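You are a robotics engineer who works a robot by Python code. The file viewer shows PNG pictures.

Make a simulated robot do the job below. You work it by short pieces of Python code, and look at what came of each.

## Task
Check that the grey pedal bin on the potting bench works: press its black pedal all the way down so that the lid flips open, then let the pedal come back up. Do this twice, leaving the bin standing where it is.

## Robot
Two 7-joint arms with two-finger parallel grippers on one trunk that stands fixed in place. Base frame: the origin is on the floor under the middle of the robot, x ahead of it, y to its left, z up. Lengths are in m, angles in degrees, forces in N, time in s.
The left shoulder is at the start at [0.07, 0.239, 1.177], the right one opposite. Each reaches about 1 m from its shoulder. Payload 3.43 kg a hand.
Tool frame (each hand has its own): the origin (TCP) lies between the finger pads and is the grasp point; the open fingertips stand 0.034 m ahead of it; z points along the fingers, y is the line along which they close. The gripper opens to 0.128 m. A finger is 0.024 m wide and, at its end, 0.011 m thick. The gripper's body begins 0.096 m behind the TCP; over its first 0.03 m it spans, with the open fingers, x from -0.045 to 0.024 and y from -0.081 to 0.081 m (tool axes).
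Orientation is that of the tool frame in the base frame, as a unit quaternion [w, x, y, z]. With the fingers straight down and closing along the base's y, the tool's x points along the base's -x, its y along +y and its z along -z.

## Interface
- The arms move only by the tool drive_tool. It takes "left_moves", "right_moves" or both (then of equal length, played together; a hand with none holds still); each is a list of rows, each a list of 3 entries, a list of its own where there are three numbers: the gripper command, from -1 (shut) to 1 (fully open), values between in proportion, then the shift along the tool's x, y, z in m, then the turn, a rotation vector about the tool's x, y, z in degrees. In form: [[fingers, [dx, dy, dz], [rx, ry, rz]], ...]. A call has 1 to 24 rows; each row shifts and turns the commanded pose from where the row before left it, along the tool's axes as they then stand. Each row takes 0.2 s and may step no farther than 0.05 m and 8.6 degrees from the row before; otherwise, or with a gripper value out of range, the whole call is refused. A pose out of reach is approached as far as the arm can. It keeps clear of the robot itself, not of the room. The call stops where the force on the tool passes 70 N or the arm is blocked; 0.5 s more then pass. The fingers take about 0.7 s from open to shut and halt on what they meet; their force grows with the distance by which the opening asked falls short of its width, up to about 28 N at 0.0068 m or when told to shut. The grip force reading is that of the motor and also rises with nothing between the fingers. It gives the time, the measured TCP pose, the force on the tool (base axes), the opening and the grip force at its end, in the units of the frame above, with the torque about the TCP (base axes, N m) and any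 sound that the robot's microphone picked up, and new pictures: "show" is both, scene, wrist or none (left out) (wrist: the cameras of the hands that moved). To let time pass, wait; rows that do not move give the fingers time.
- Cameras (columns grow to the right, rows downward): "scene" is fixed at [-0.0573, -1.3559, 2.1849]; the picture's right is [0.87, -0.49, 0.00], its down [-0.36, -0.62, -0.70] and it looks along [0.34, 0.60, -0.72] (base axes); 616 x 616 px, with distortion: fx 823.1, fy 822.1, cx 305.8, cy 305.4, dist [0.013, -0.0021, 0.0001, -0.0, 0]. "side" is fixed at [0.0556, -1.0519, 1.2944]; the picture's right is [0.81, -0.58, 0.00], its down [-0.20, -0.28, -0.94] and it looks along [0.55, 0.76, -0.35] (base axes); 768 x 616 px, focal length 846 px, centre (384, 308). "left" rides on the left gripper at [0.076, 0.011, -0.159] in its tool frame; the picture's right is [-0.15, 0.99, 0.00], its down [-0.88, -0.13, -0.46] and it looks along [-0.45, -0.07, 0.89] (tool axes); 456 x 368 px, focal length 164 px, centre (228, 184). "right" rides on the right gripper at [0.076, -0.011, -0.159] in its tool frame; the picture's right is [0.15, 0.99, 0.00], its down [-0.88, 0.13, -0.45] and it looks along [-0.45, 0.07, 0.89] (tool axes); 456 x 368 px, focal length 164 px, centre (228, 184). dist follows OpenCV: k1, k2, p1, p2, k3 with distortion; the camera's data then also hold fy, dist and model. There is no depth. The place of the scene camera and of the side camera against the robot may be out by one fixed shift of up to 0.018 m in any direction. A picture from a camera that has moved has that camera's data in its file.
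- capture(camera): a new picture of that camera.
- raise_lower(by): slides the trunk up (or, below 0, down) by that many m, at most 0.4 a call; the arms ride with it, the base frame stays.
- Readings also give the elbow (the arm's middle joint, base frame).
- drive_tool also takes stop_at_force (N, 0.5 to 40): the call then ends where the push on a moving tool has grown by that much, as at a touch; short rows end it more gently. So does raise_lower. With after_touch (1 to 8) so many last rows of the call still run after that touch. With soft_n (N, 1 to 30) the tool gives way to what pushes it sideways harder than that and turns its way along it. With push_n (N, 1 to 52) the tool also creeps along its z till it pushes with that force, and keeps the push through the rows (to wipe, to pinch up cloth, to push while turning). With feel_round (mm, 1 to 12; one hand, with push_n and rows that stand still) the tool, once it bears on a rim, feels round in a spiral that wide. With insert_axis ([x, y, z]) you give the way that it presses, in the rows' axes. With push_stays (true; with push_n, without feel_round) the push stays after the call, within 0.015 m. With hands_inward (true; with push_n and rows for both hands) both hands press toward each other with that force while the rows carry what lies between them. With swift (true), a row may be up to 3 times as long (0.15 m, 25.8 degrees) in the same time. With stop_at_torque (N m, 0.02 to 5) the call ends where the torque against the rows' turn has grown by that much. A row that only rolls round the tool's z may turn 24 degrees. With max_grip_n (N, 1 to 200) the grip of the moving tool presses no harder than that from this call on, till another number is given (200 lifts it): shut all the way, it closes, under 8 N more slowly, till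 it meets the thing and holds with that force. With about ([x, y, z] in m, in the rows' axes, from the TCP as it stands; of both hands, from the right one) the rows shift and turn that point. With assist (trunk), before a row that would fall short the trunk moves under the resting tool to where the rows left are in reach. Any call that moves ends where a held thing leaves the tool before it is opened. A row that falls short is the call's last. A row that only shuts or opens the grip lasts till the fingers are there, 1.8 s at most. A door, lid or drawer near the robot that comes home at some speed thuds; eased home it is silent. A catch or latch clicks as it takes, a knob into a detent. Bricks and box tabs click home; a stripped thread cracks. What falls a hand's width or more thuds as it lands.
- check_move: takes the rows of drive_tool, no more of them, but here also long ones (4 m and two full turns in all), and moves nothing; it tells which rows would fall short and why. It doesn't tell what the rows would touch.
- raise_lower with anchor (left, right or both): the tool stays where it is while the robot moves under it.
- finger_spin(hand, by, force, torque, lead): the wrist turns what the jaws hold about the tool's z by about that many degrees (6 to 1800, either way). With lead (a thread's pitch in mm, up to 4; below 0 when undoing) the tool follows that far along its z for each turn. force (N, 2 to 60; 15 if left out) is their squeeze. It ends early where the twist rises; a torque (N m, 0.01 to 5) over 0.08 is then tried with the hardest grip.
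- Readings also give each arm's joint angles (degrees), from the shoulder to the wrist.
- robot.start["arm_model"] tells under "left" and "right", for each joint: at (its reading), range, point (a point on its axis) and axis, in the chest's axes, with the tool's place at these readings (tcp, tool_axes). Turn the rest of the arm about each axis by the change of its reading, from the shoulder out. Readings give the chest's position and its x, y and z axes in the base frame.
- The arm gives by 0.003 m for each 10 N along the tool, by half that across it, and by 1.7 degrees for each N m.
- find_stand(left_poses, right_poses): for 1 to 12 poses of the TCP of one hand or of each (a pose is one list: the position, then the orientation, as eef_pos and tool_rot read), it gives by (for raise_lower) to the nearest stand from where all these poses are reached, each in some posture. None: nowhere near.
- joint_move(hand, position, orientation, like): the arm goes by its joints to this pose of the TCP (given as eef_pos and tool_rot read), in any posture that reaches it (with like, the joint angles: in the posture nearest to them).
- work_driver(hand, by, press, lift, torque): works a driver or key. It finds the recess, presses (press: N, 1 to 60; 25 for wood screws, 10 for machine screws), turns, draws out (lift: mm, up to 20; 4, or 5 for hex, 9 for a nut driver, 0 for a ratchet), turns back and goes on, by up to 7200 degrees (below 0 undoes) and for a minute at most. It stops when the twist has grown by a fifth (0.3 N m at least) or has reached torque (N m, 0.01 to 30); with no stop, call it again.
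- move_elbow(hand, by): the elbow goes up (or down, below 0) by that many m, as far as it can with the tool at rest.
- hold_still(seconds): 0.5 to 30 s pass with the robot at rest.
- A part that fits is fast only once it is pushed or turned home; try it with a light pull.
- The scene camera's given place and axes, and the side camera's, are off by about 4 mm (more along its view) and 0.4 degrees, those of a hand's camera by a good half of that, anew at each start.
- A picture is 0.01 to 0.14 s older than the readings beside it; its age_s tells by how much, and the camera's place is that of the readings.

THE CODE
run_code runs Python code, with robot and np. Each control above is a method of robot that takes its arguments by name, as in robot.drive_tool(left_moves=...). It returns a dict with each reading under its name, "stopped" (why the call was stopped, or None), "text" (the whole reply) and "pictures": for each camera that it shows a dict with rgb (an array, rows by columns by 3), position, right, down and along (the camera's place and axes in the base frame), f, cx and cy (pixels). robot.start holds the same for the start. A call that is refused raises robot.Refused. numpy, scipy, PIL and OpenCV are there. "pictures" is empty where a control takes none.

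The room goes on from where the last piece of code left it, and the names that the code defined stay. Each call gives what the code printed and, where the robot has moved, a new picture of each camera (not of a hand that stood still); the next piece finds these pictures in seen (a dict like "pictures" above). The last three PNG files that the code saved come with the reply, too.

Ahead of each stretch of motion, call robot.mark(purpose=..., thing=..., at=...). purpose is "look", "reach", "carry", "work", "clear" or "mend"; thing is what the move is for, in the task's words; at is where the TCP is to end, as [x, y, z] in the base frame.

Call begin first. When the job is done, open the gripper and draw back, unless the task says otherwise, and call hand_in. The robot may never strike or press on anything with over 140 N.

Request:
begin()

```text
The code runs in /workdir/runs/start0.
time: 0.0
left_eef_pos: [0.5207, -0.0448, 1.1818]
left_tool_rot: [0.0, -0.001, 1.0, 0.0]
left_ft_force: [-0.1, -0.3, -0.4]
left_ft_torque: [-0.01, -0.03, -0.01]
left_gripper_width: 0.1279
left_gripper_force: 0.0
left_joint angles: [112.2, 10.2, -81.4, 92.4, -67.4, 100.8, -93.9]
left_elbow: [0.4627, 0.2837, 1.3429]
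right_eef_pos: [0.3663, -0.4793, 1.1747]
right_tool_rot: [0.0, -0.001, 1.0, 0.001]
right_ft_force: [0.5, -0.8, 0.0]
right_ft_torque: [-0.01, -0.03, 0.01]
right_gripper_width: 0.128
right_gripper_force: 0.0
right_joint angles: [9.5, 110.2, 15.6, 120.4, -59.6, 100.3, -145.6]
right_elbow: [0.074, -0.6385, 1.336]
trunk travel left (down, up): [-0.657, 0.283]
chest position: [0.0039, -0.0033, 1.1759]
chest axes: [[1.0, 0.0, -0.0031], [0.0, 1.0, 0.002], [0.0031, -0.002, 1.0]]
at 0 s; pictures: scene, right, left, side
```

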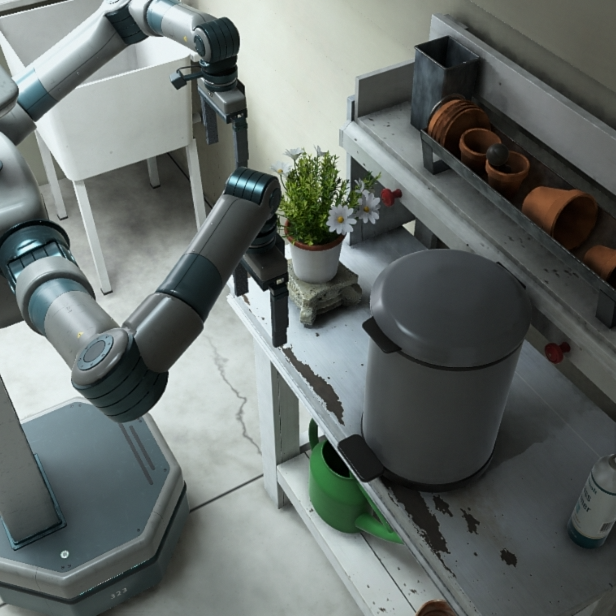

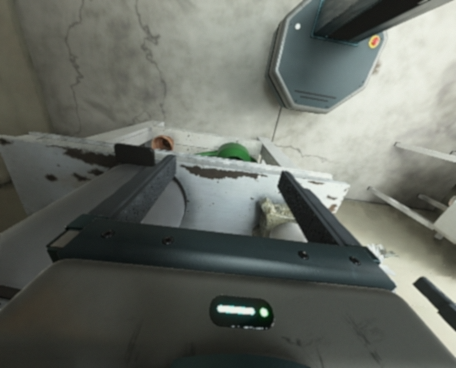

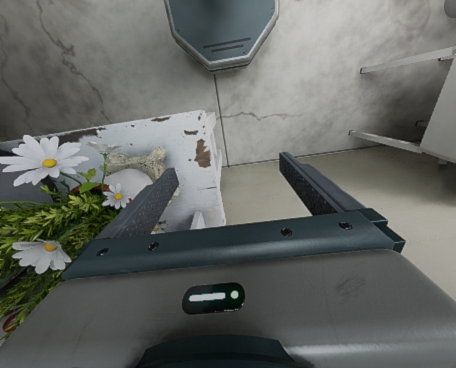

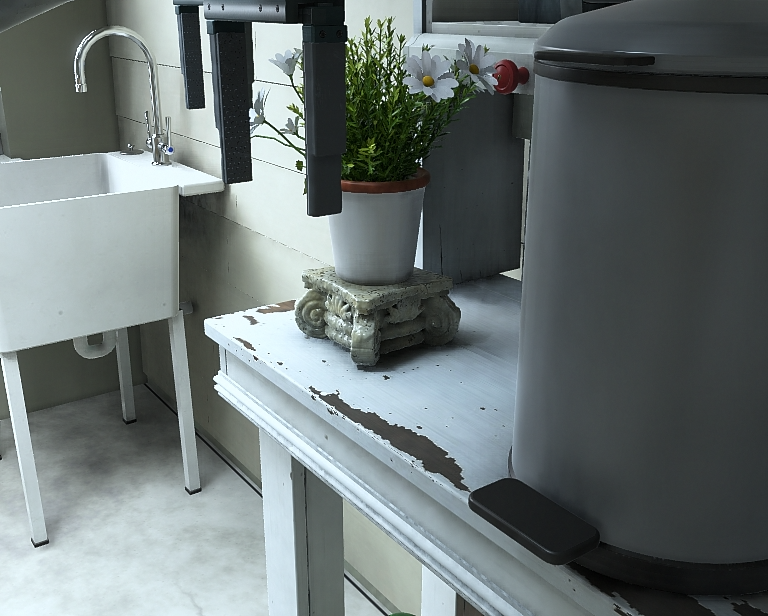

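```python
from PIL import Image
import cv2, os
S=robot.start
print(S.keys())
for k,p in S['pictures'].items():
    print(k,{a:b for a,b in p.items() if a!='rgb'})
def crop(p,box,sc,name,gamma=1.0):
    a=p['rgb'].astype(np.float32)/255
    a=(a**gamma*255).astype(np.uint8)
    im=Image.fromarray(a).crop(box)
    im=im.resize((im.width*sc,im.height*sc),Image.BICUBIC); im.save(name)
P=S['pictures']
crop(P['scene'],(320,410,420,510),9,'a.png',0.6)
crop(P['side'],(450,450,630,600),5,'b.png',0.6)
crop(P['right'],(90,120,200,210),8,'c.png',0.6)
print(S['arm_model'])
```

```text
dict_keys(['stopped', 'text', 'time', 'left_eef_pos', 'left_tool_rot', 'left_ft_force', 'left_ft_torque', 'left_gripper_width', 'left_gripper_force', 'left_joint angles', 'left_elbow', 'right_eef_pos', 'right_tool_rot', 'right_ft_force', 'right_ft_torque', 'right_gripper_width', 'right_gripper_force', 'right_joint angles', 'right_elbow', 'trunk travel left (down, up)', 'chest position', 'chest axes', 'pictures', 'arm_model'])
scene {'position': array([-0.0573, -1.3559,  2.1849]), 'right': array([ 0.8695, -0.494 ,  0.    ]), 'down': array([-0.3551, -0.625 , -0.6952]), 'along': array([ 0.3434,  0.6044, -0.7188]), 'f': 823.1, 'cx': 305.8, 'cy': 305.4, 'fy': 822.1, 'dist': array([ 0.013 , -0.0021,  0.0001, -0.    ,  0.    ]), 'model': 'radial', 'age_s': 0.032}
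right {'position': array([ 0.2891, -0.4907,  1.3336]), 'right': array([-0.1465,  0.9892,  0.0019]), 'down': array([0.8807, 0.1296, 0.4556]), 'along': array([ 0.4505,  0.0683, -0.8901]), 'f': 163.8, 'cx': 228.0, 'cy': 184.0, 'age_s': 0.024}
left {'position': array([ 0.4436, -0.0322,  1.3391]), 'right': array([1.460e-01, 9.893e-01, 5.000e-04]), 'down': array([ 0.8813, -0.1303,  0.4542]), 'along': array([ 0.4494, -0.0659, -0.8909]), 'f': 163.8, 'cx': 228.0, 'cy': 184.0, 'age_s': 0.036}
side {'position': array([ 0.0556, -1.0519,  1.2944]), 'right': array([ 0.8125, -0.583 ,  0.    ]), 'down': array([-0.202 , -0.2815, -0.9381]), 'along': array([ 0.5469,  0.7622, -0.3465]), 'f': 846.2, 'cx': 384.0, 'cy': 308.0, 'age_s': 0.014}
{'left': {'at': [112.2, 10.17, -81.38, 92.39, -67.38, 100.81, -93.9], 'range': [[-66.0, 170.0], [-23.0, 147.0], [-147.0, 147.0], [2.0, 144.0], [-164.0, 164.0], [-115.0, 115.0], [-172.0, 172.0]], 'point': [[0.0664, 0.1656, 0.0002], [0.0664, 0.2418, 0.0001], [0.1834, 0.2645, 0.0482], [0.4597, 0.286, 0.1672], [0.4967, 0.1849, 0.2003], [0.5119, -0.0392, 0.244], [0.5122, -0.0394, 0.189]], 'axis': [[0.0, -1.0, 0.002], [-0.3806, 0.0018, 0.9247], [-0.9102, -0.1773, -0.3743], [0.4008, -0.1493, -0.9039], [-0.0664, 0.9793, -0.1911], [0.9976, 0.0687, 0.0055], [-0.0057, 0.0033, 1.0]], 'slides': [False, False, False, False, False, False, False], 'tcp': [0.5132, -0.04, 0.008], 'tool_axes': [[-1.0, -0.0007, -0.0057], [-0.0007, 1.0, -0.0033], [0.0057, -0.0033, -1.0]]}, 'right': {'at': [9.48, 110.17, 15.63, 120.43, -59.58, 100.27, -145.65], 'range': [[-66.0, 170.0], [-23.0, 147.0], [-147.0, 147.0], [2.0, 144.0], [-164.0, 164.0], [-115.0, 115.0], [-172.0, 172.0]], 'point': [[0.0664, -0.161, 0.0009], [0.0664, -0.2371, 0.001], [0.0589, -0.3577, 0.045], [0.0712, -0.6359, 0.1609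], [0.1719, -0.6009, 0.1968], [0.3576, -0.4736, 0.2382], [0.3579, -0.4738, 0.1832]], 'axis': [[0.0, -1.0, 0.002], [-0.9858, -0.0003, -0.1678], [-0.0579, -0.938, 0.3418], [-0.4173, 0.3338, 0.8453], [0.8113, 0.5559, 0.181], [-0.5644, 0.8255, -0.0055], [0.0053, -0.003, -1.0]], 'slides': [False, False, False, False, False, False, False], 'tcp': [0.3589, -0.4743, 0.0022], 'tool_axes': [[-1.0, -0.0002, -0.0053], [-0.0002, 1.0, -0.003], [0.0053, -0.003, -1.0]]}}
at 0 s; pictures: a.png, b.png, c.png
```

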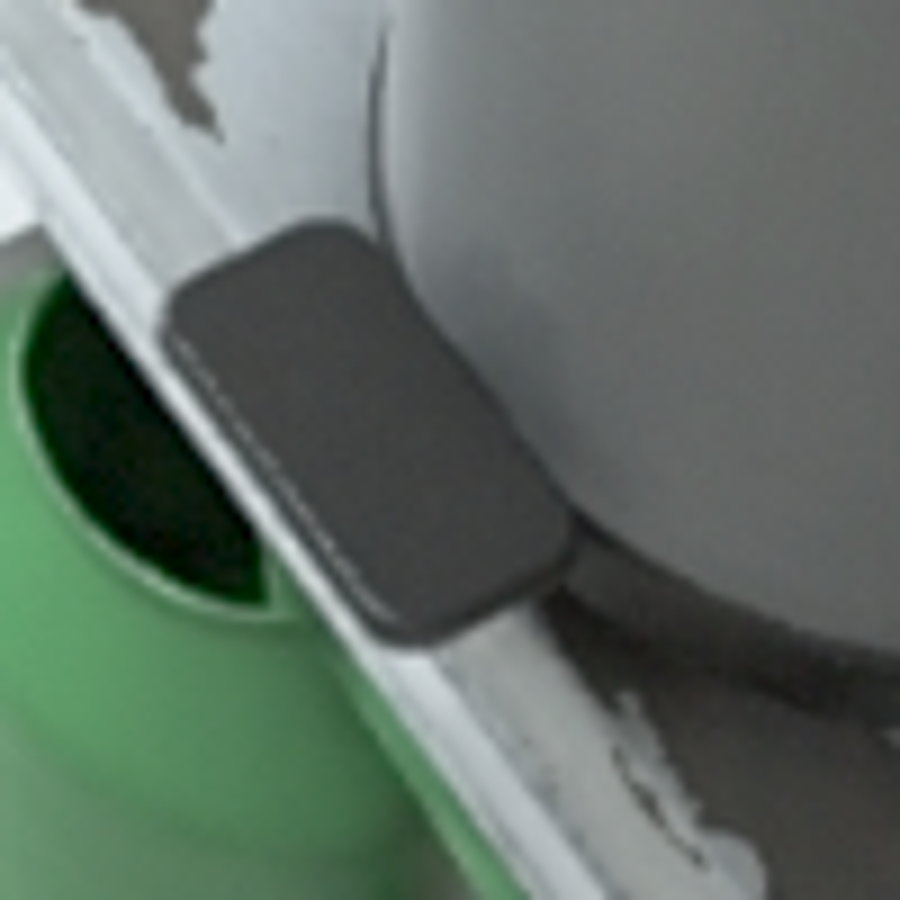

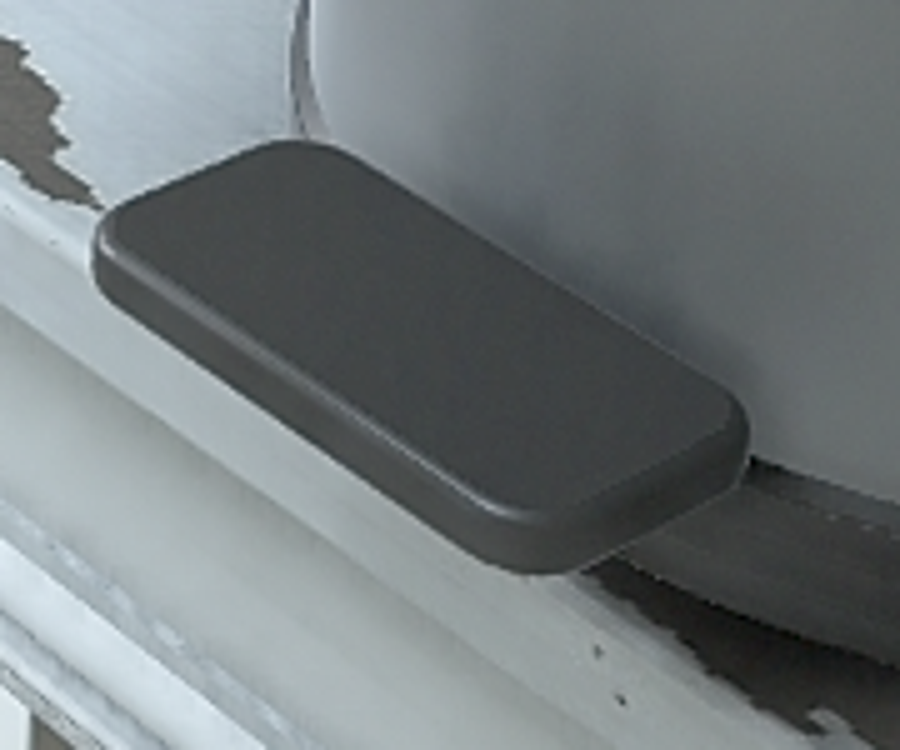

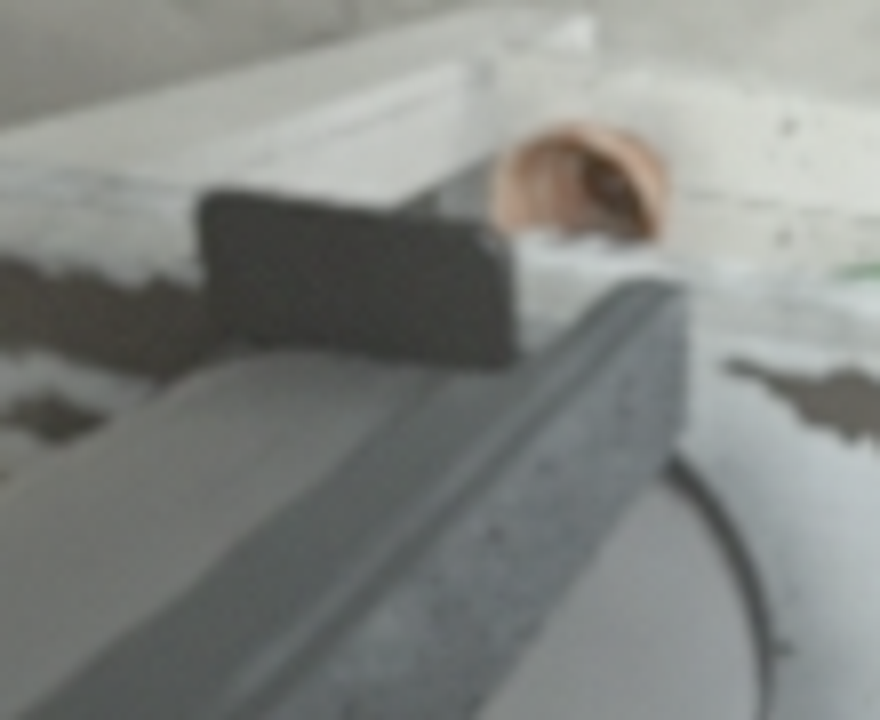

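```python
def ray(p,u,v):
    fy=p.get('fy',p['f'])
    if 'dist' in p:
        K=np.array([[p['f'],0,p['cx']],[0,fy,p['cy']],[0,0,1.]])
        x,y=cv2.undistortPoints(np.array([[[u,v]]],float),K,np.array(p['dist']))[0,0]
    else: x,y=(u-p['cx'])/p['f'],(v-p['cy'])/fy
    d=p['right']*x+p['down']*y+p['along']; return np.array(p['position']),d/np.linalg.norm(d)
def tri(*obs):
    A=np.zeros((3,3));b=np.zeros(3);R=[]
    for p,u,v in obs:
        o,d=ray(p,u,v);M=np.eye(3)-np.outer(d,d);A+=M;b+=M@o;R.append((o,M))
    x=np.linalg.solve(A,b)
    return x.round(4),[round(float(np.linalg.norm(M@(x-o))),4) for o,M in R]
def proj(p,X):
    d=np.array(X)-p['position'];z=d@p['along'];x=d@p['right']/z;y=d@p['down']/z
    if 'dist' in p:
        k=p['dist'];r=x*x+y*y;s=1+k[0]*r+k[1]*r*r;x,y=x*s,y*s
    return np.array([p['cx']+p['f']*x,p['cy']+p.get('fy',p['f'])*y])
def onz(p,u,v,z):
    o,d=ray(p,u,v);return (o+d*(z-o[2])/d[2]).round(4)
sc,sd,rt=P['scene'],P['side'],P['right']
A=lambda x,y:(sc,320+x/9,410+y/9)
B=lambda x,y:(sd,450+x/5,450+y/5)
C=lambda x,y:(rt,90+x/8,120+y/8)
print('front +y',tri(A(170,315),B(103,232),C(503,232)),tri(A(170,315),B(103,232)))
print('front -y',tri(A(405,630),B(520,518),C(207,198)),tri(A(405,630),B(520,518)))
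print('back +y',tri(A(330,222),B(305,142)))
print('back -y',tri(A(572,525),B(735,405)))
print('ctr',tri(A(370,420),B(410,315),C(360,285)),tri(A(370,420),B(410,315)))
crop(sc,(340,230,560,510),4,'a.png',0.6)
crop(sd,(500,0,768,140),4,'b.png',0.6)
crop(sc,(200,220,380,400),5,'c.png',0.7)
```

```text
front +y (array([ 0.4162, -0.6516,  0.9493]), [0.0045, 0.004, 0.001]) (array([ 0.4131, -0.6551,  0.9533]), [0.004, 0.004])
front -y (array([ 0.4173, -0.7358,  0.9498]), [0.0039, 0.0025, 0.002]) (array([ 0.4137, -0.7386,  0.9536]), [0.0029, 0.0029])
back +y (array([ 0.4526, -0.6539,  0.9543]), [0.0054, 0.0054])
back -y (array([ 0.4546, -0.737 ,  0.9545]), [0.0046, 0.0046])
ctr (array([ 0.4372, -0.6938,  0.951 ]), [0.0051, 0.0038, 0.002]) (array([ 0.4338, -0.6965,  0.9542]), [0.0042, 0.0042])
at 0 s; pictures: a.png, b.png, c.png
```

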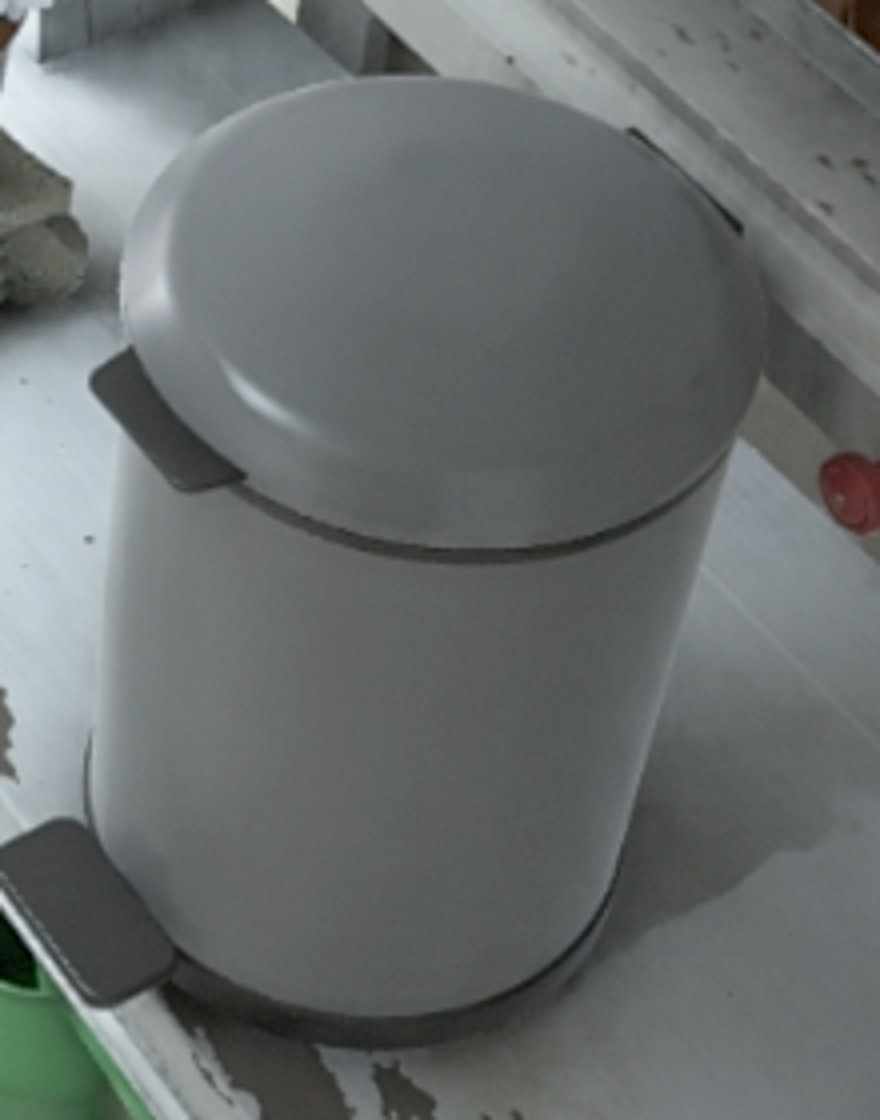

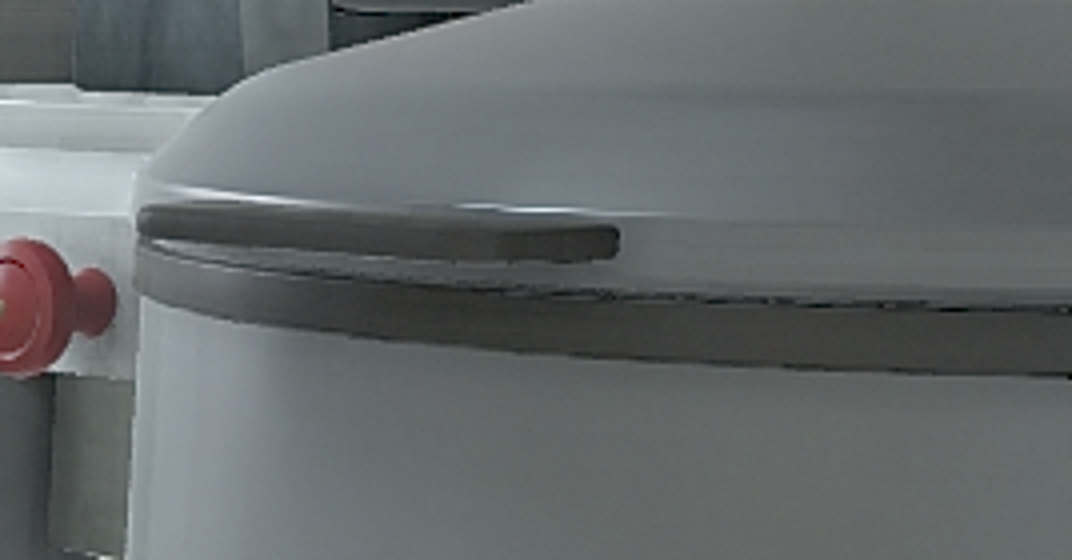

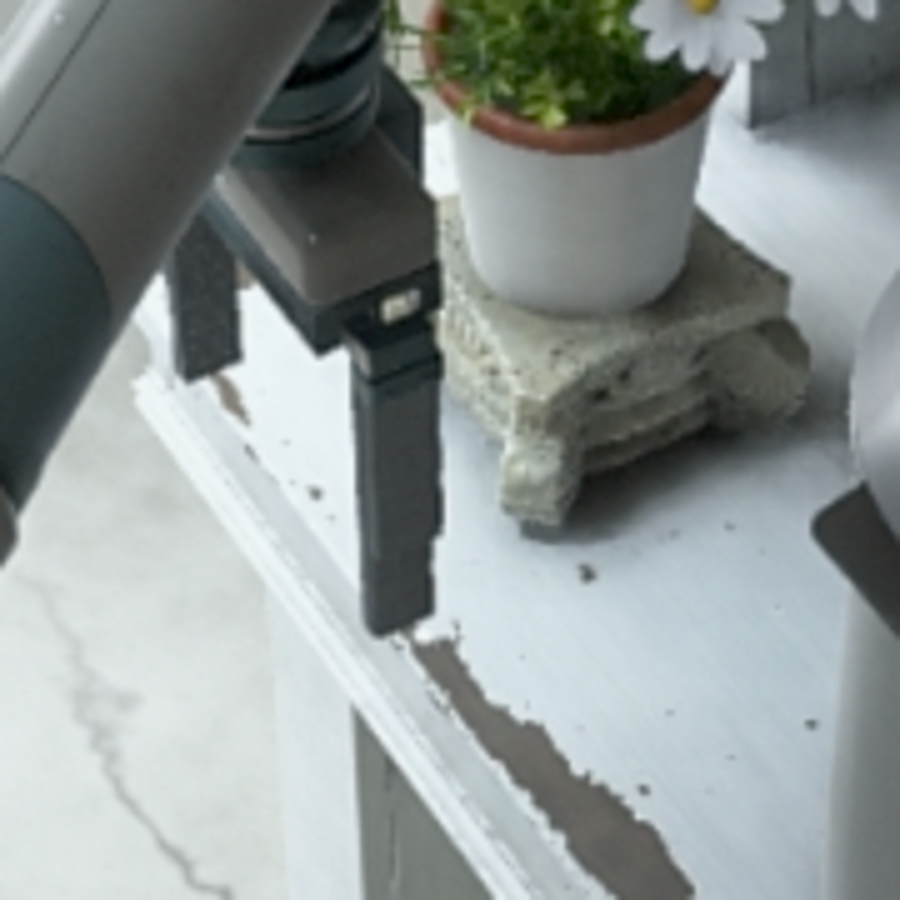

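```python
for nm,t in (('R',np.array(S['right_eef_pos'])),('L',np.array(S['left_eef_pos']))):
  for dy in (-0.075,0.064):
    for dx in (-0.012,0.012):
        X=t+[dx,dy,-0.034]
        print(nm,dx,dy,proj(sc,X).round(1),proj(sd,X).round(1), proj(rt,X).round(1) if nm=='R' else '')
print('scene obs R', (200+374/5,220+638/5),(200+436/5,220+612/5),(200+186/5,220+382/5),(200+243/5,220+360/5))
print('tab -y front',tri((sc,340+183/4,230+490/4),(sd,500+500/4,228/4)))
print('tab +y front',tri((sc,340+92/4,230+378/4),(sd,500+142/4,208/4)))
print('spot',tri((sc,200+587/5,220+573/5),(sd,386.5,377.5)))
crop(sd,(160,60,360,230),5,'a.png',0.7)
crop(sc,(190,100,270,180),10,'b.png',0.7)
crop(sd,(190,290,520,520),3,'c.png',1)
```

```text
R -0.012 -0.075 [283.  352.4] [316.7 228.2] [167.4 151.8]
R 0.012 -0.075 [295.6 347.1] [345.2 223.1] [167.7 170.1]
R -0.012 0.064 [245.6 300.8] [229.1 193. ] [279.4 167.6]
R 0.012 0.064 [257.7 296.1] [255.1 189.4] [274.2 184.3]
L -0.012 -0.075 [248.  182.3] [237.  126.5] 
L 0.012 -0.075 [258.4 178.7] [255.  124.9] 
L -0.012 0.064 [218.8 147.7] [189.5 114.1] 
L 0.012 0.064 [228.8 144.5] [206.4 112.7] 
scene obs R (274.8, 347.6) (287.2, 342.4) (237.2, 296.4) (248.6, 292.0)
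tab -y front (array([ 0.4409, -0.7305,  1.2641]), [0.0072, 0.0072])
tab +y front (array([ 0.4422, -0.6633,  1.2628]), [0.0053, 0.0053])
spot (array([ 0.5368, -0.3736,  0.9084]), [0.0073, 0.0073])
at 0 s; pictures: a.png, b.png, c.png
```

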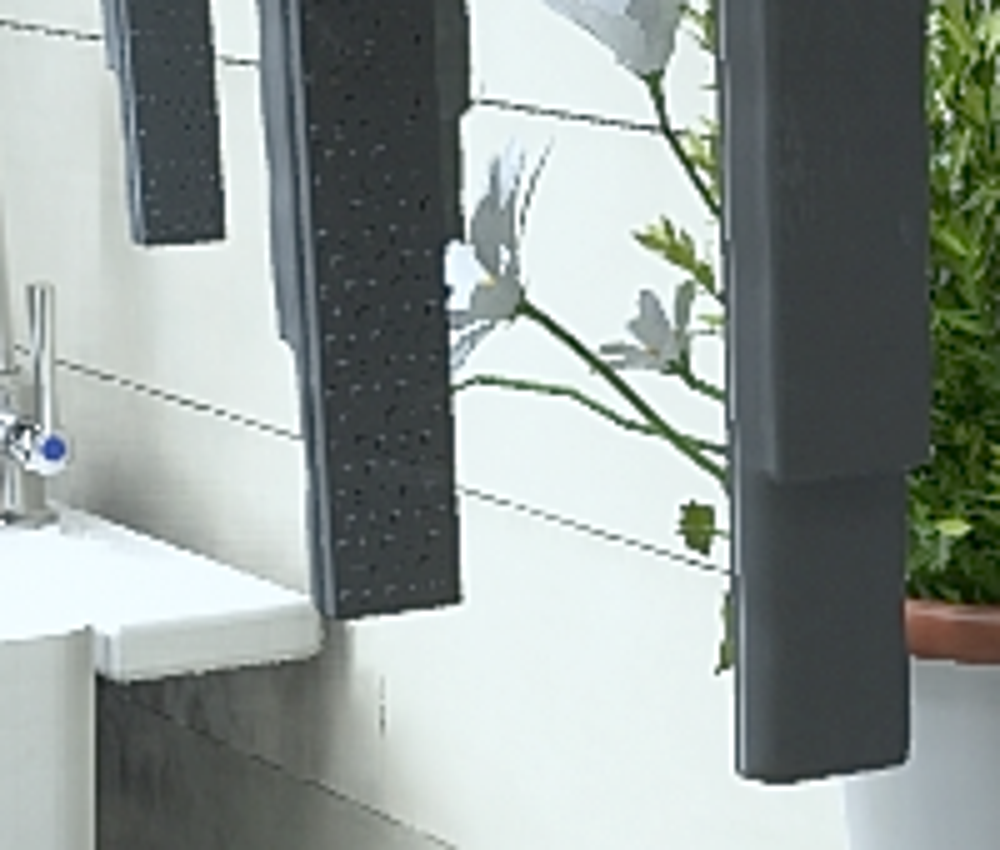

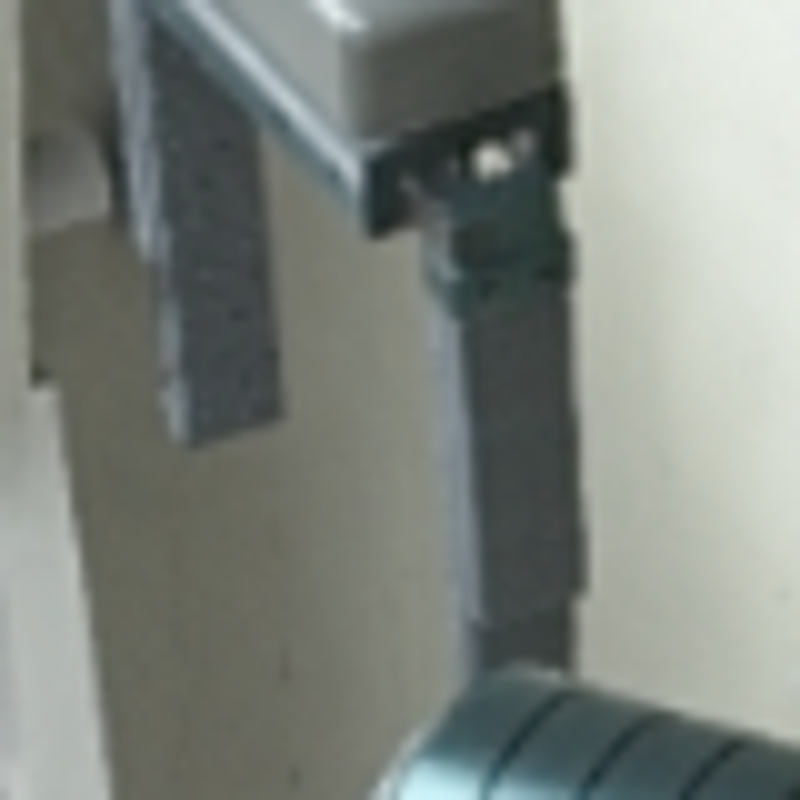

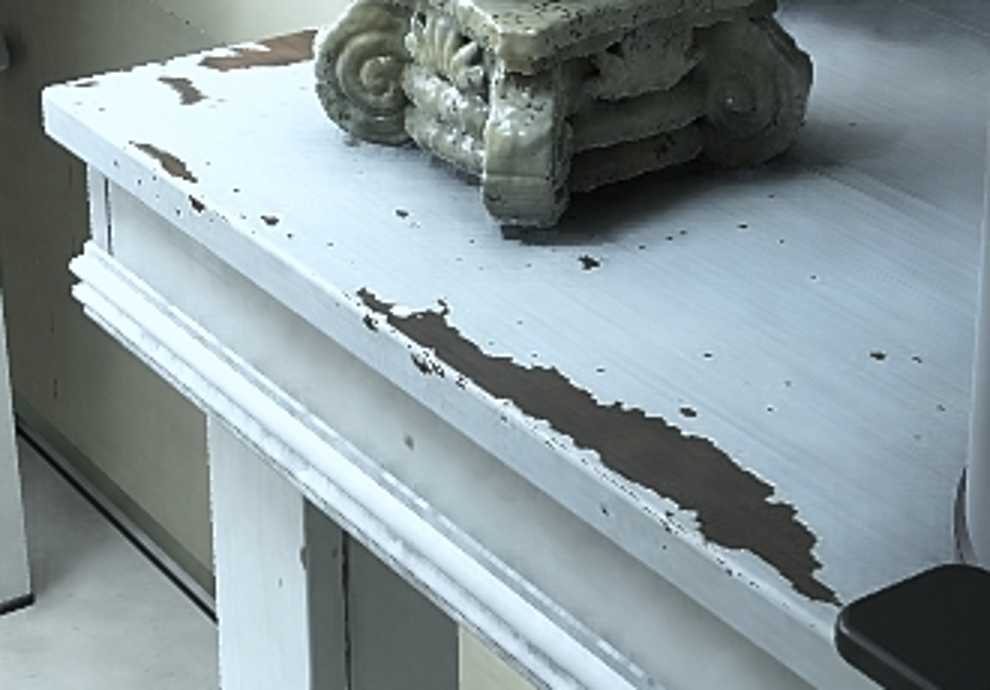

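```python
from scipy.optimize import least_squares
from scipy.spatial.transform import Rotation as Rot, Slerp
tR=np.array(S['right_eef_pos']);tL=np.array(S['left_eef_pos'])
pts=[tR+[-.012,-.075,-.034],tR+[.012,-.075,-.034],tR+[-.012,.064,-.034],tR+[.012,.064,-.034],tL+[-.012,.064,-.034],tL+[.012,.064,-.034]]
osc=[(274.8,347.6),(287.2,342.4),(237.2,296.4),(248.6,292.0),(208.7,144.8),(218.5,141.8)]
osd=[(312.5,217),(341.8,212.5),(226.4,183.8),(252,180.4),(188.6,109),(204.8,108)]
def adj(p,x):
    q=dict(p);R=Rot.from_rotvec(x[3:6]);q['position']=p['position']+x[:3]
    for k in('right','down','along'):q[k]=R.apply(p[k])
    return q
def res(x):
    a=adj(sc,x[:6]);b=adj(sd,x[6:])
    r=[(proj(a,X)-o)/0.8 for X,o in zip(pts,osc)]+[(proj(b,X)-o)/1.0 for X,o in zip(pts,osd)]
    return np.concatenate(r+[x[:3]/.012,x[3:6]/.006,x[6:9]/.012,x[9:]/.006])
f=least_squares(res,np.zeros(12));print(f.x.round(4),f.fun.round(1))
XS,XD=f.x[:6],f.x[6:]
sc,sd=adj(P['scene'],XS),adj(P['side'],XD)
print('front +y',tri(A(170,315),B(103,232),C(503,232)),tri(A(170,315),B(103,232)))
print('front -y',tri(A(405,630),B(520,518),C(207,198)),tri(A(405,630),B(520,518)))
print('back +y',tri(A(330,222),B(305,142)))
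print('back -y',tri(A(572,525),B(735,405)))
print('ctr',tri(A(370,420),B(410,315),C(360,285)),tri(A(370,420),B(410,315)))
print('tab -y front',tri((sc,340+183/4,230+490/4),(sd,500+500/4,228/4)))
print('tab +y front',tri((sc,340+92/4,230+378/4),(sd,500+142/4,208/4)))
print('spot',tri((sc,200+587/5,220+573/5),(sd,386.5,377.5)))
print('spot',tri((sc,200+811/5,220+723/5),(sd,190+878/3,290+356/3)))
print('spot',tri((sc,200+644/5,220+790/5),(sd,190+688/3,290+412/3)))
```

```text
[-0.0012 -0.008  -0.0039 -0.0002 -0.0003 -0.012   0.0005 -0.0054 -0.008
  0.0015 -0.0008  0.0012] [-0.3  0.2 -0.2 -0.1 -0.5  0.5  0.3 -0.1  0.3 -0.1  0.6 -0.4  0.4  0.1
 -0.3 -0.1 -0.1  0.1  0.2  0.1 -0.4  0.   0.3 -0.3 -0.1 -0.7 -0.3 -0.
 -0.1 -2.   0.  -0.4 -0.7  0.3 -0.1  0.2]
front +y (array([ 0.4221, -0.657 ,  0.9383]), [0.0023, 0.0018, 0.0014]) (array([ 0.4203, -0.6602,  0.9421]), [0.0017, 0.0017])
front -y (array([ 0.4224, -0.7425,  0.9397]), [0.0023, 0.0024, 0.0004]) (array([ 0.4216, -0.7431,  0.9405]), [0.0023, 0.0023])
back +y (array([ 0.4607, -0.6586,  0.9424]), [0.0004, 0.0004])
back -y (array([ 0.4634, -0.7413,  0.9409]), [0.0008, 0.0008])
ctr (array([ 0.4431, -0.6999,  0.9403]), [0.0014, 0.0014, 0.0005]) (array([ 0.4418, -0.7011,  0.9417]), [0.0013, 0.0013])
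tab -y front (array([ 0.4475, -0.7367,  1.2556]), [0.0019, 0.0019])
tab +y front (array([ 0.4486, -0.6696,  1.2546]), [0.0003, 0.0003])
spot (array([ 0.5451, -0.3791,  0.8987]), [0.0004, 0.0004])
spot (array([ 0.5821, -0.4939,  0.8975]), [0.0007, 0.0007])
spot (array([ 0.5044, -0.4905,  0.8991]), [0.001, 0.001])
at 0 s; pictures: none, as the robot has not moved
```

```python
rim=[(122,290),(135,345),(250,487),(330,525),(450,549),(560,543),(660,505),(730,447),(765,330)]
Q=np.array([onz(sc,340+u/4,230+v/4,1.248) for u,v in rim])
f=least_squares(lambda c:np.hypot(Q[:,0]-c[0],Q[:,1]-c[1])-c[2],[.6,-.7,.13]);print('lid',f.x,f.fun.round(4))
base=[(85,790),(200,1003),(280,1035),(380,1047),(480,1030),(560,985),(610,915)]
Q=np.array([onz(sc,340+u/4,230+v/4,0.90) for u,v in base])
f=least_squares(lambda c:np.hypot(Q[:,0]-c[0],Q[:,1]-c[1])-c[2],[.6,-.7,.13]);print('base',f.x,f.fun.round(4))
print('edge',onz(sd,190+45/3,290+92/3,.898),onz(sd,190+520/3,290+420/3,.898),onz(sd,190+760/3,290+592/3,.898))
def q2R(q):return Rot.from_quat([q[1],q[2],q[3],q[0]])
def tilt(a):
    a=np.radians(a);z=np.array([np.sin(a),0,-np.cos(a)]);y=np.array([0,1.,0]);return Rot.from_matrix(np.c_[np.cross(y,z),y,z])
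def rows_from(p,R,poses,g):
    rows=[]
    for i,(p2,R2) in enumerate(poses):
        rows.append([float(g[i] if hasattr(g,'__len__') else g),R.inv().apply(p2-p).tolist(),np.degrees((R.inv()*R2).as_rotvec()).tolist()]);p,R=p2,R2
    return rows
R0=q2R(S['right_tool_rot']);R1=tilt(25)
p1=np.array([0.428,-0.700,1.000])
N=12;sl=Slerp([0,1],Rot.concatenate([R0,R1]))
ctrl=np.array([0.375,-0.66,1.08])
poses=[]
for i in range(1,N+1):
    t=i/N;s=0.5*t+0.5*(3*t*t-2*t**3)
    poses.append(((1-s)**2*tR+2*s*(1-s)*ctrl+s*s*p1,sl(min(1,s*1.4))))
rows=rows_from(tR,R0,poses,-1)
hp=np.array([[x,y,z] for x in(-.06,.03) for y in np.linspace(-.09,.09,7) for z in(-.096,-.13,-.18)]+[[-.06,y,z] for y in(-.05,0,.05) for z in(-.24,-.29)]+[[-.012,0,.034],[-.014,0,0]])
for (p,R),r in zip(poses,rows):
    W=p+R.apply(hp);d=np.hypot(W[:,0]-.596,W[:,1]+.70)-.133
    print(p.round(3),round(np.linalg.norm(r[1]),3),d[:-2].min().round(3),d[-2:].min().round(3),W[W[:,2]>1.2][:,0].max().round(3))
print(robot.check_move(right_moves=rows+[[-1,R1.inv().apply([0,0,-0.06]).tolist(),[0,0,0]]])['text'])
```

```text
lid [ 0.5922479  -0.70163721  0.12485524] [ 0.0005 -0.0013  0.0007  0.0006  0.      0.     -0.001  -0.0003  0.0007]
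base [ 0.59416196 -0.7005047   0.12519378] [-0.0009  0.0023  0.0001 -0.0014 -0.0012  0.0001  0.001 ]
edge [ 0.4578 -0.1025  0.898 ] [ 0.4584 -0.4611  0.898 ] [ 0.4565 -0.5837  0.898 ]
[ 0.367 -0.498  1.165] 0.021 0.072 0.162 0.424
[ 0.369 -0.521  1.152] 0.027 0.063 0.145 0.422
[ 0.372 -0.547  1.137] 0.03 0.054 0.125 0.419
[ 0.375 -0.574  1.12 ] 0.032 0.049 0.106 0.417
[ 0.38  -0.6    1.102] 0.032 0.048 0.087 0.415
[ 0.386 -0.625  1.084] 0.031 0.049 0.07 0.404
[ 0.393 -0.646  1.066] 0.029 0.049 0.055 0.402
[ 0.4   -0.664  1.049] 0.026 0.048 0.041 0.38
[ 0.408 -0.678  1.033] 0.022 0.041 0.031 0.387
[ 0.416 -0.688  1.019] 0.019 0.034 0.022 0.394
[ 0.423 -0.696  1.008] 0.015 0.027 0.015 0.376
[ 0.428 -0.7    1.   ] 0.011 0.021 0.01 0.381
right hand would fall short: row 8, 9, 10, 11, 12, 13 (row 8: joint 7 at its end (1 is at the shoulder); short by 0.021 m and 3.0 degrees; another posture of the arm reaches the last pose; with assist the robot looks for a place from which the rows are in reach)
at 0 s; pictures: scene, side
```

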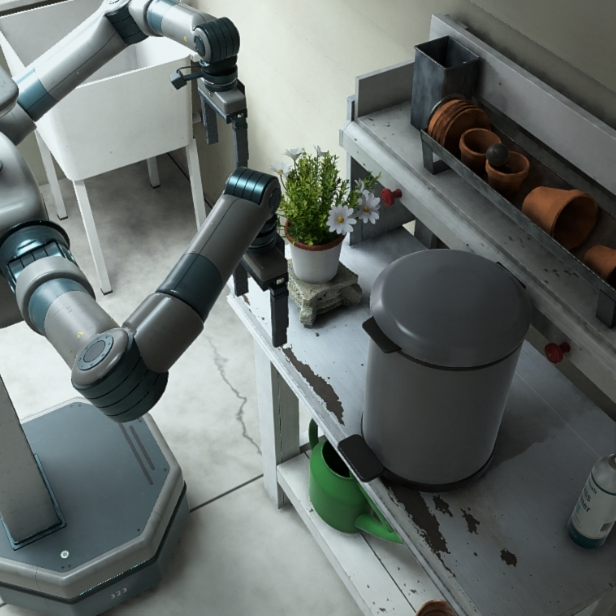

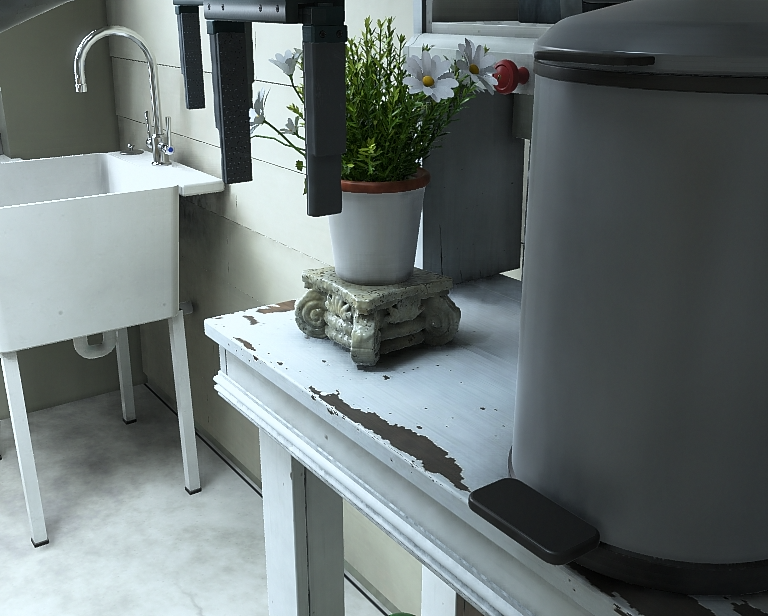

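```python
BC=np.array([.593,-.701]);BR=.126
tipc=np.array([[x,y,.034] for x in(-.012,.012) for y in(-.011,.011)])
def plan(R1,contact,above=0.022,N=12,ctrl=np.array([0.365,-0.655,1.08])):
    T=R1.apply(tipc);low=T[T[:,2]<T[:,2].min()+.001].mean(0)
    p1=np.array(contact)-low+[0,0,above]
    sl=Slerp([0,1],Rot.concatenate([R0,R1]));poses=[]
    for i in range(1,N+1):
        t=i/N;s=0.5*t+0.5*(3*t*t-2*t**3)
        poses.append(((1-s)**2*tR+2*s*(1-s)*ctrl+s*s*p1,sl(min(1,s*1.3))))
    return poses
for ti,yaw in((30,0),(30,-15),(30,-25),(35,-25),(35,-35)):
    R1=Rot.from_euler('z',yaw,degrees=True)*tilt(ti)
    poses=plan(R1,[.434,-.700,.940])
    D=[]
    for p,R in poses:
        W=p+R.apply(np.r_[hp[:-2],tipc]);d=np.hypot(*(W[:,:2]-BC).T)-BR;D.append((d[:-4].min(),d[-4:].min()))
    rows=rows_from(tR,R0,poses,-1)
    print(ti,yaw,poses[-1][0].round(4),np.min(D,0).round(3),robot.check_move(right_moves=rows+[[-1,R1.inv().apply([0,0,-0.07]).tolist(),[0,0,0]]])['text'])
```

```text
30 0 [ 0.4274 -0.7     0.9974] [0.036 0.013] right hand would fall short: row 8, 9, 10, 11, 12, 13 (row 8: joint 7 at its end (1 is at the shoulder); short by 0.022 m and 3.0 degrees; another posture of the arm reaches the last pose; with assist the robot looks for a place from which the rows are in reach)
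30 -15 [ 0.4276 -0.6983  0.9974] [0.031 0.01 ] every row is in reach
30 -25 [ 0.428  -0.6972  0.9974] [0.021 0.01 ] every row is in reach
35 -25 [ 0.4252 -0.6959  0.9967] [0.034 0.011] every row is in reach
35 -35 [ 0.4261 -0.6945  0.9967] [0.02  0.011] every row is in reach
at 0 s; pictures: scene, side
```

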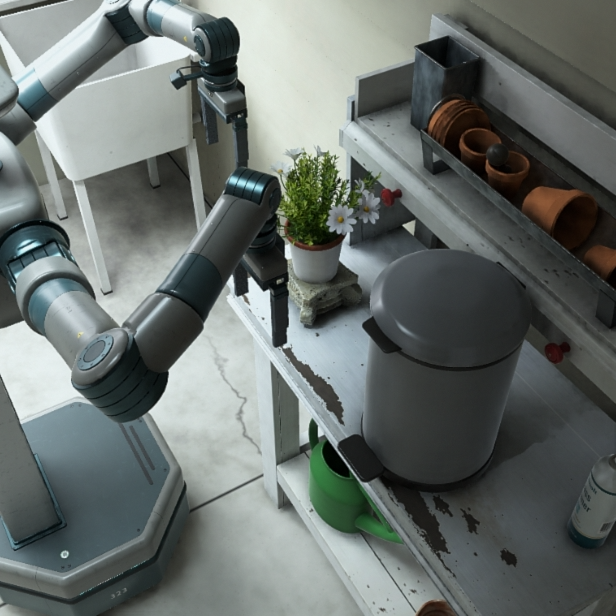

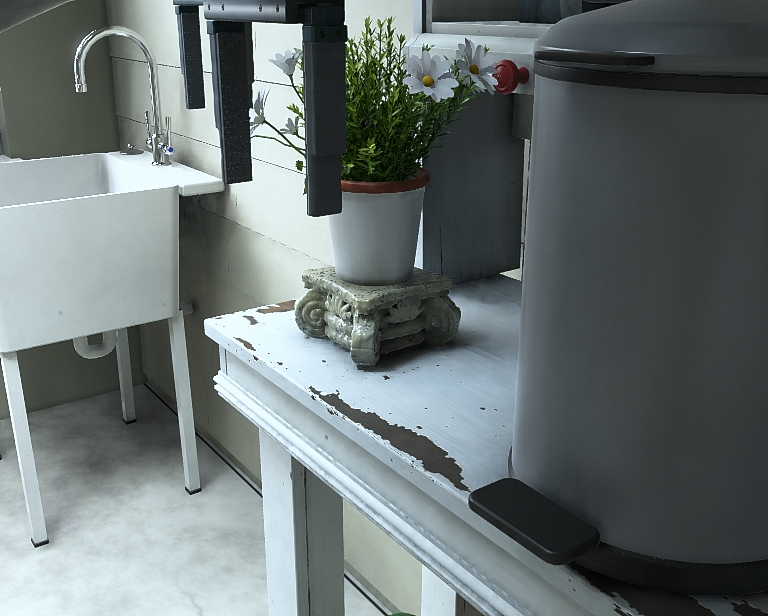

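```python
R1=Rot.from_euler('z',-20,degrees=True)*tilt(32)
poses=plan(R1,[.434,-.700,.940],above=0.018)
rows=rows_from(tR,R0,poses,-1)
c=robot.check_move(right_moves=rows+[[-1,R1.inv().apply([0,0,-0.07]).tolist(),[0,0,0]]])['text'];print(c)
if 'every row' in c:
    robot.mark(purpose='reach',thing='black pedal of the grey pedal bin',at=poses[-1][0].round(4).tolist())
    r=robot.drive_tool(right_moves=rows);print(poses[-1][0]);print(r['text'])
```

```text
every row is in reach
[ 0.42663217 -0.69731833  0.99319267]
time: 3.8
left_eef_pos: [0.5208, -0.0446, 1.1822]
left_tool_rot: [-0.001, -0.001, 1.0, 0.001]
left_ft_force: [-0.1, -0.2, -0.2]
left_ft_torque: [0.0, 0.0, -0.01]
left_gripper_width: 0.1279
left_gripper_force: 0.0
left_joint angles: [112.2, 10.2, -81.3, 92.2, -67.3, 101.0, -94.1]
left_elbow: [0.4646, 0.2816, 1.3394]
right_eef_pos: [0.4267, -0.695, 0.994]
right_tool_rot: [0.27, 0.168, 0.947, -0.048]
right_ft_force: [-0.2, -0.1, 0.9]
right_ft_torque: [-0.01, 0.01, -0.02]
right_gripper_width: 0.0
right_gripper_force: 19.5
right_joint angles: [51.8, 111.9, -62.5, 114.7, -99.0, 48.6, -146.3]
right_elbow: [-0.0266, -0.644, 1.2728]
right joints allow a turn about the tool's z of: [320.0, -20.0]
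trunk travel left (down, up): [-0.657, 0.283]
chest position: [0.0037, -0.003, 1.175]
chest axes: [[1.0, 0.0, -0.0027], [0.0, 1.0, 0.0023], [0.0027, -0.0023, 1.0]]
at 4 s; pictures: scene, right, side
```

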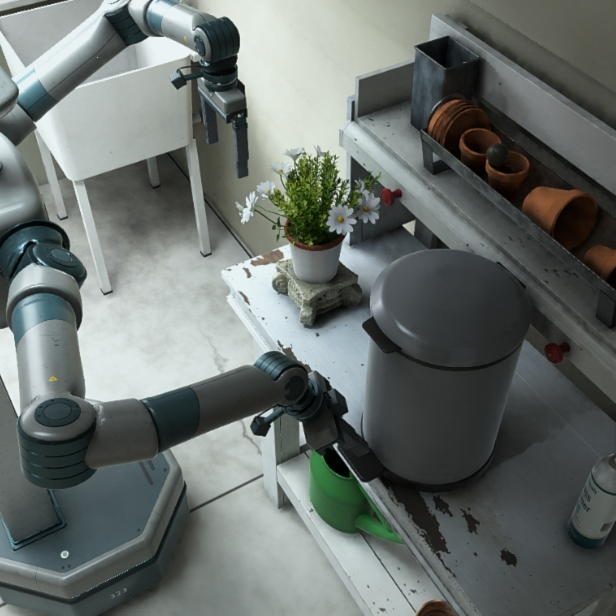

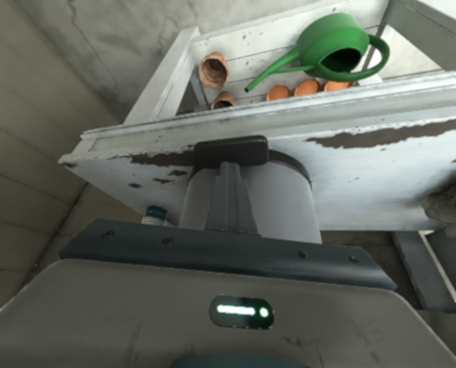

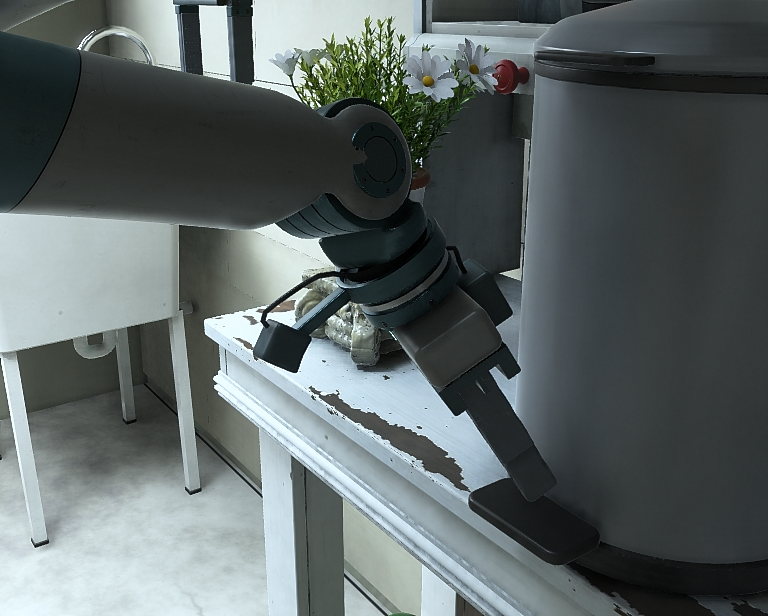

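```python
from PIL import ImageDraw
def overlay(p,box,s,name,pts,gamma=.6):
    crop(p,box,s,name,gamma);im=Image.open(name);d=ImageDraw.Draw(im)
    for X,c in pts:
        u,v=(proj(p,X)-box[:2])*s;d.ellipse([u-3,v-3,u+3,v+3],fill=c)
    im.save(name)
p=np.array(r['right_eef_pos']);R=q2R(r['right_tool_rot']);T=p+R.apply(tipc);print(T)
pp=[(X,'red') for X in T]+[([X[0],X[1],.94],'yellow') for X in T]+[([x,y,.940],'cyan') for x in(.421,.463) for y in(-.658,-.743)]
overlay(adj(seen['side'],XD),(450,420,630,600),5,'a.png',pp)
overlay(seen['right'],(180,115,290,205),8,'b.png',pp)
overlay(adj(seen['scene'],XS),(320,410,420,510),9,'c.png',pp)
```

```text
[[ 0.44932384 -0.715009    0.97144337]
 [ 0.45689251 -0.69435191  0.97143914]
 [ 0.43017664 -0.70799613  0.95878618]
 [ 0.43774531 -0.68733905  0.95878195]]
at 4 s; pictures: a.png, b.png, c.png
```

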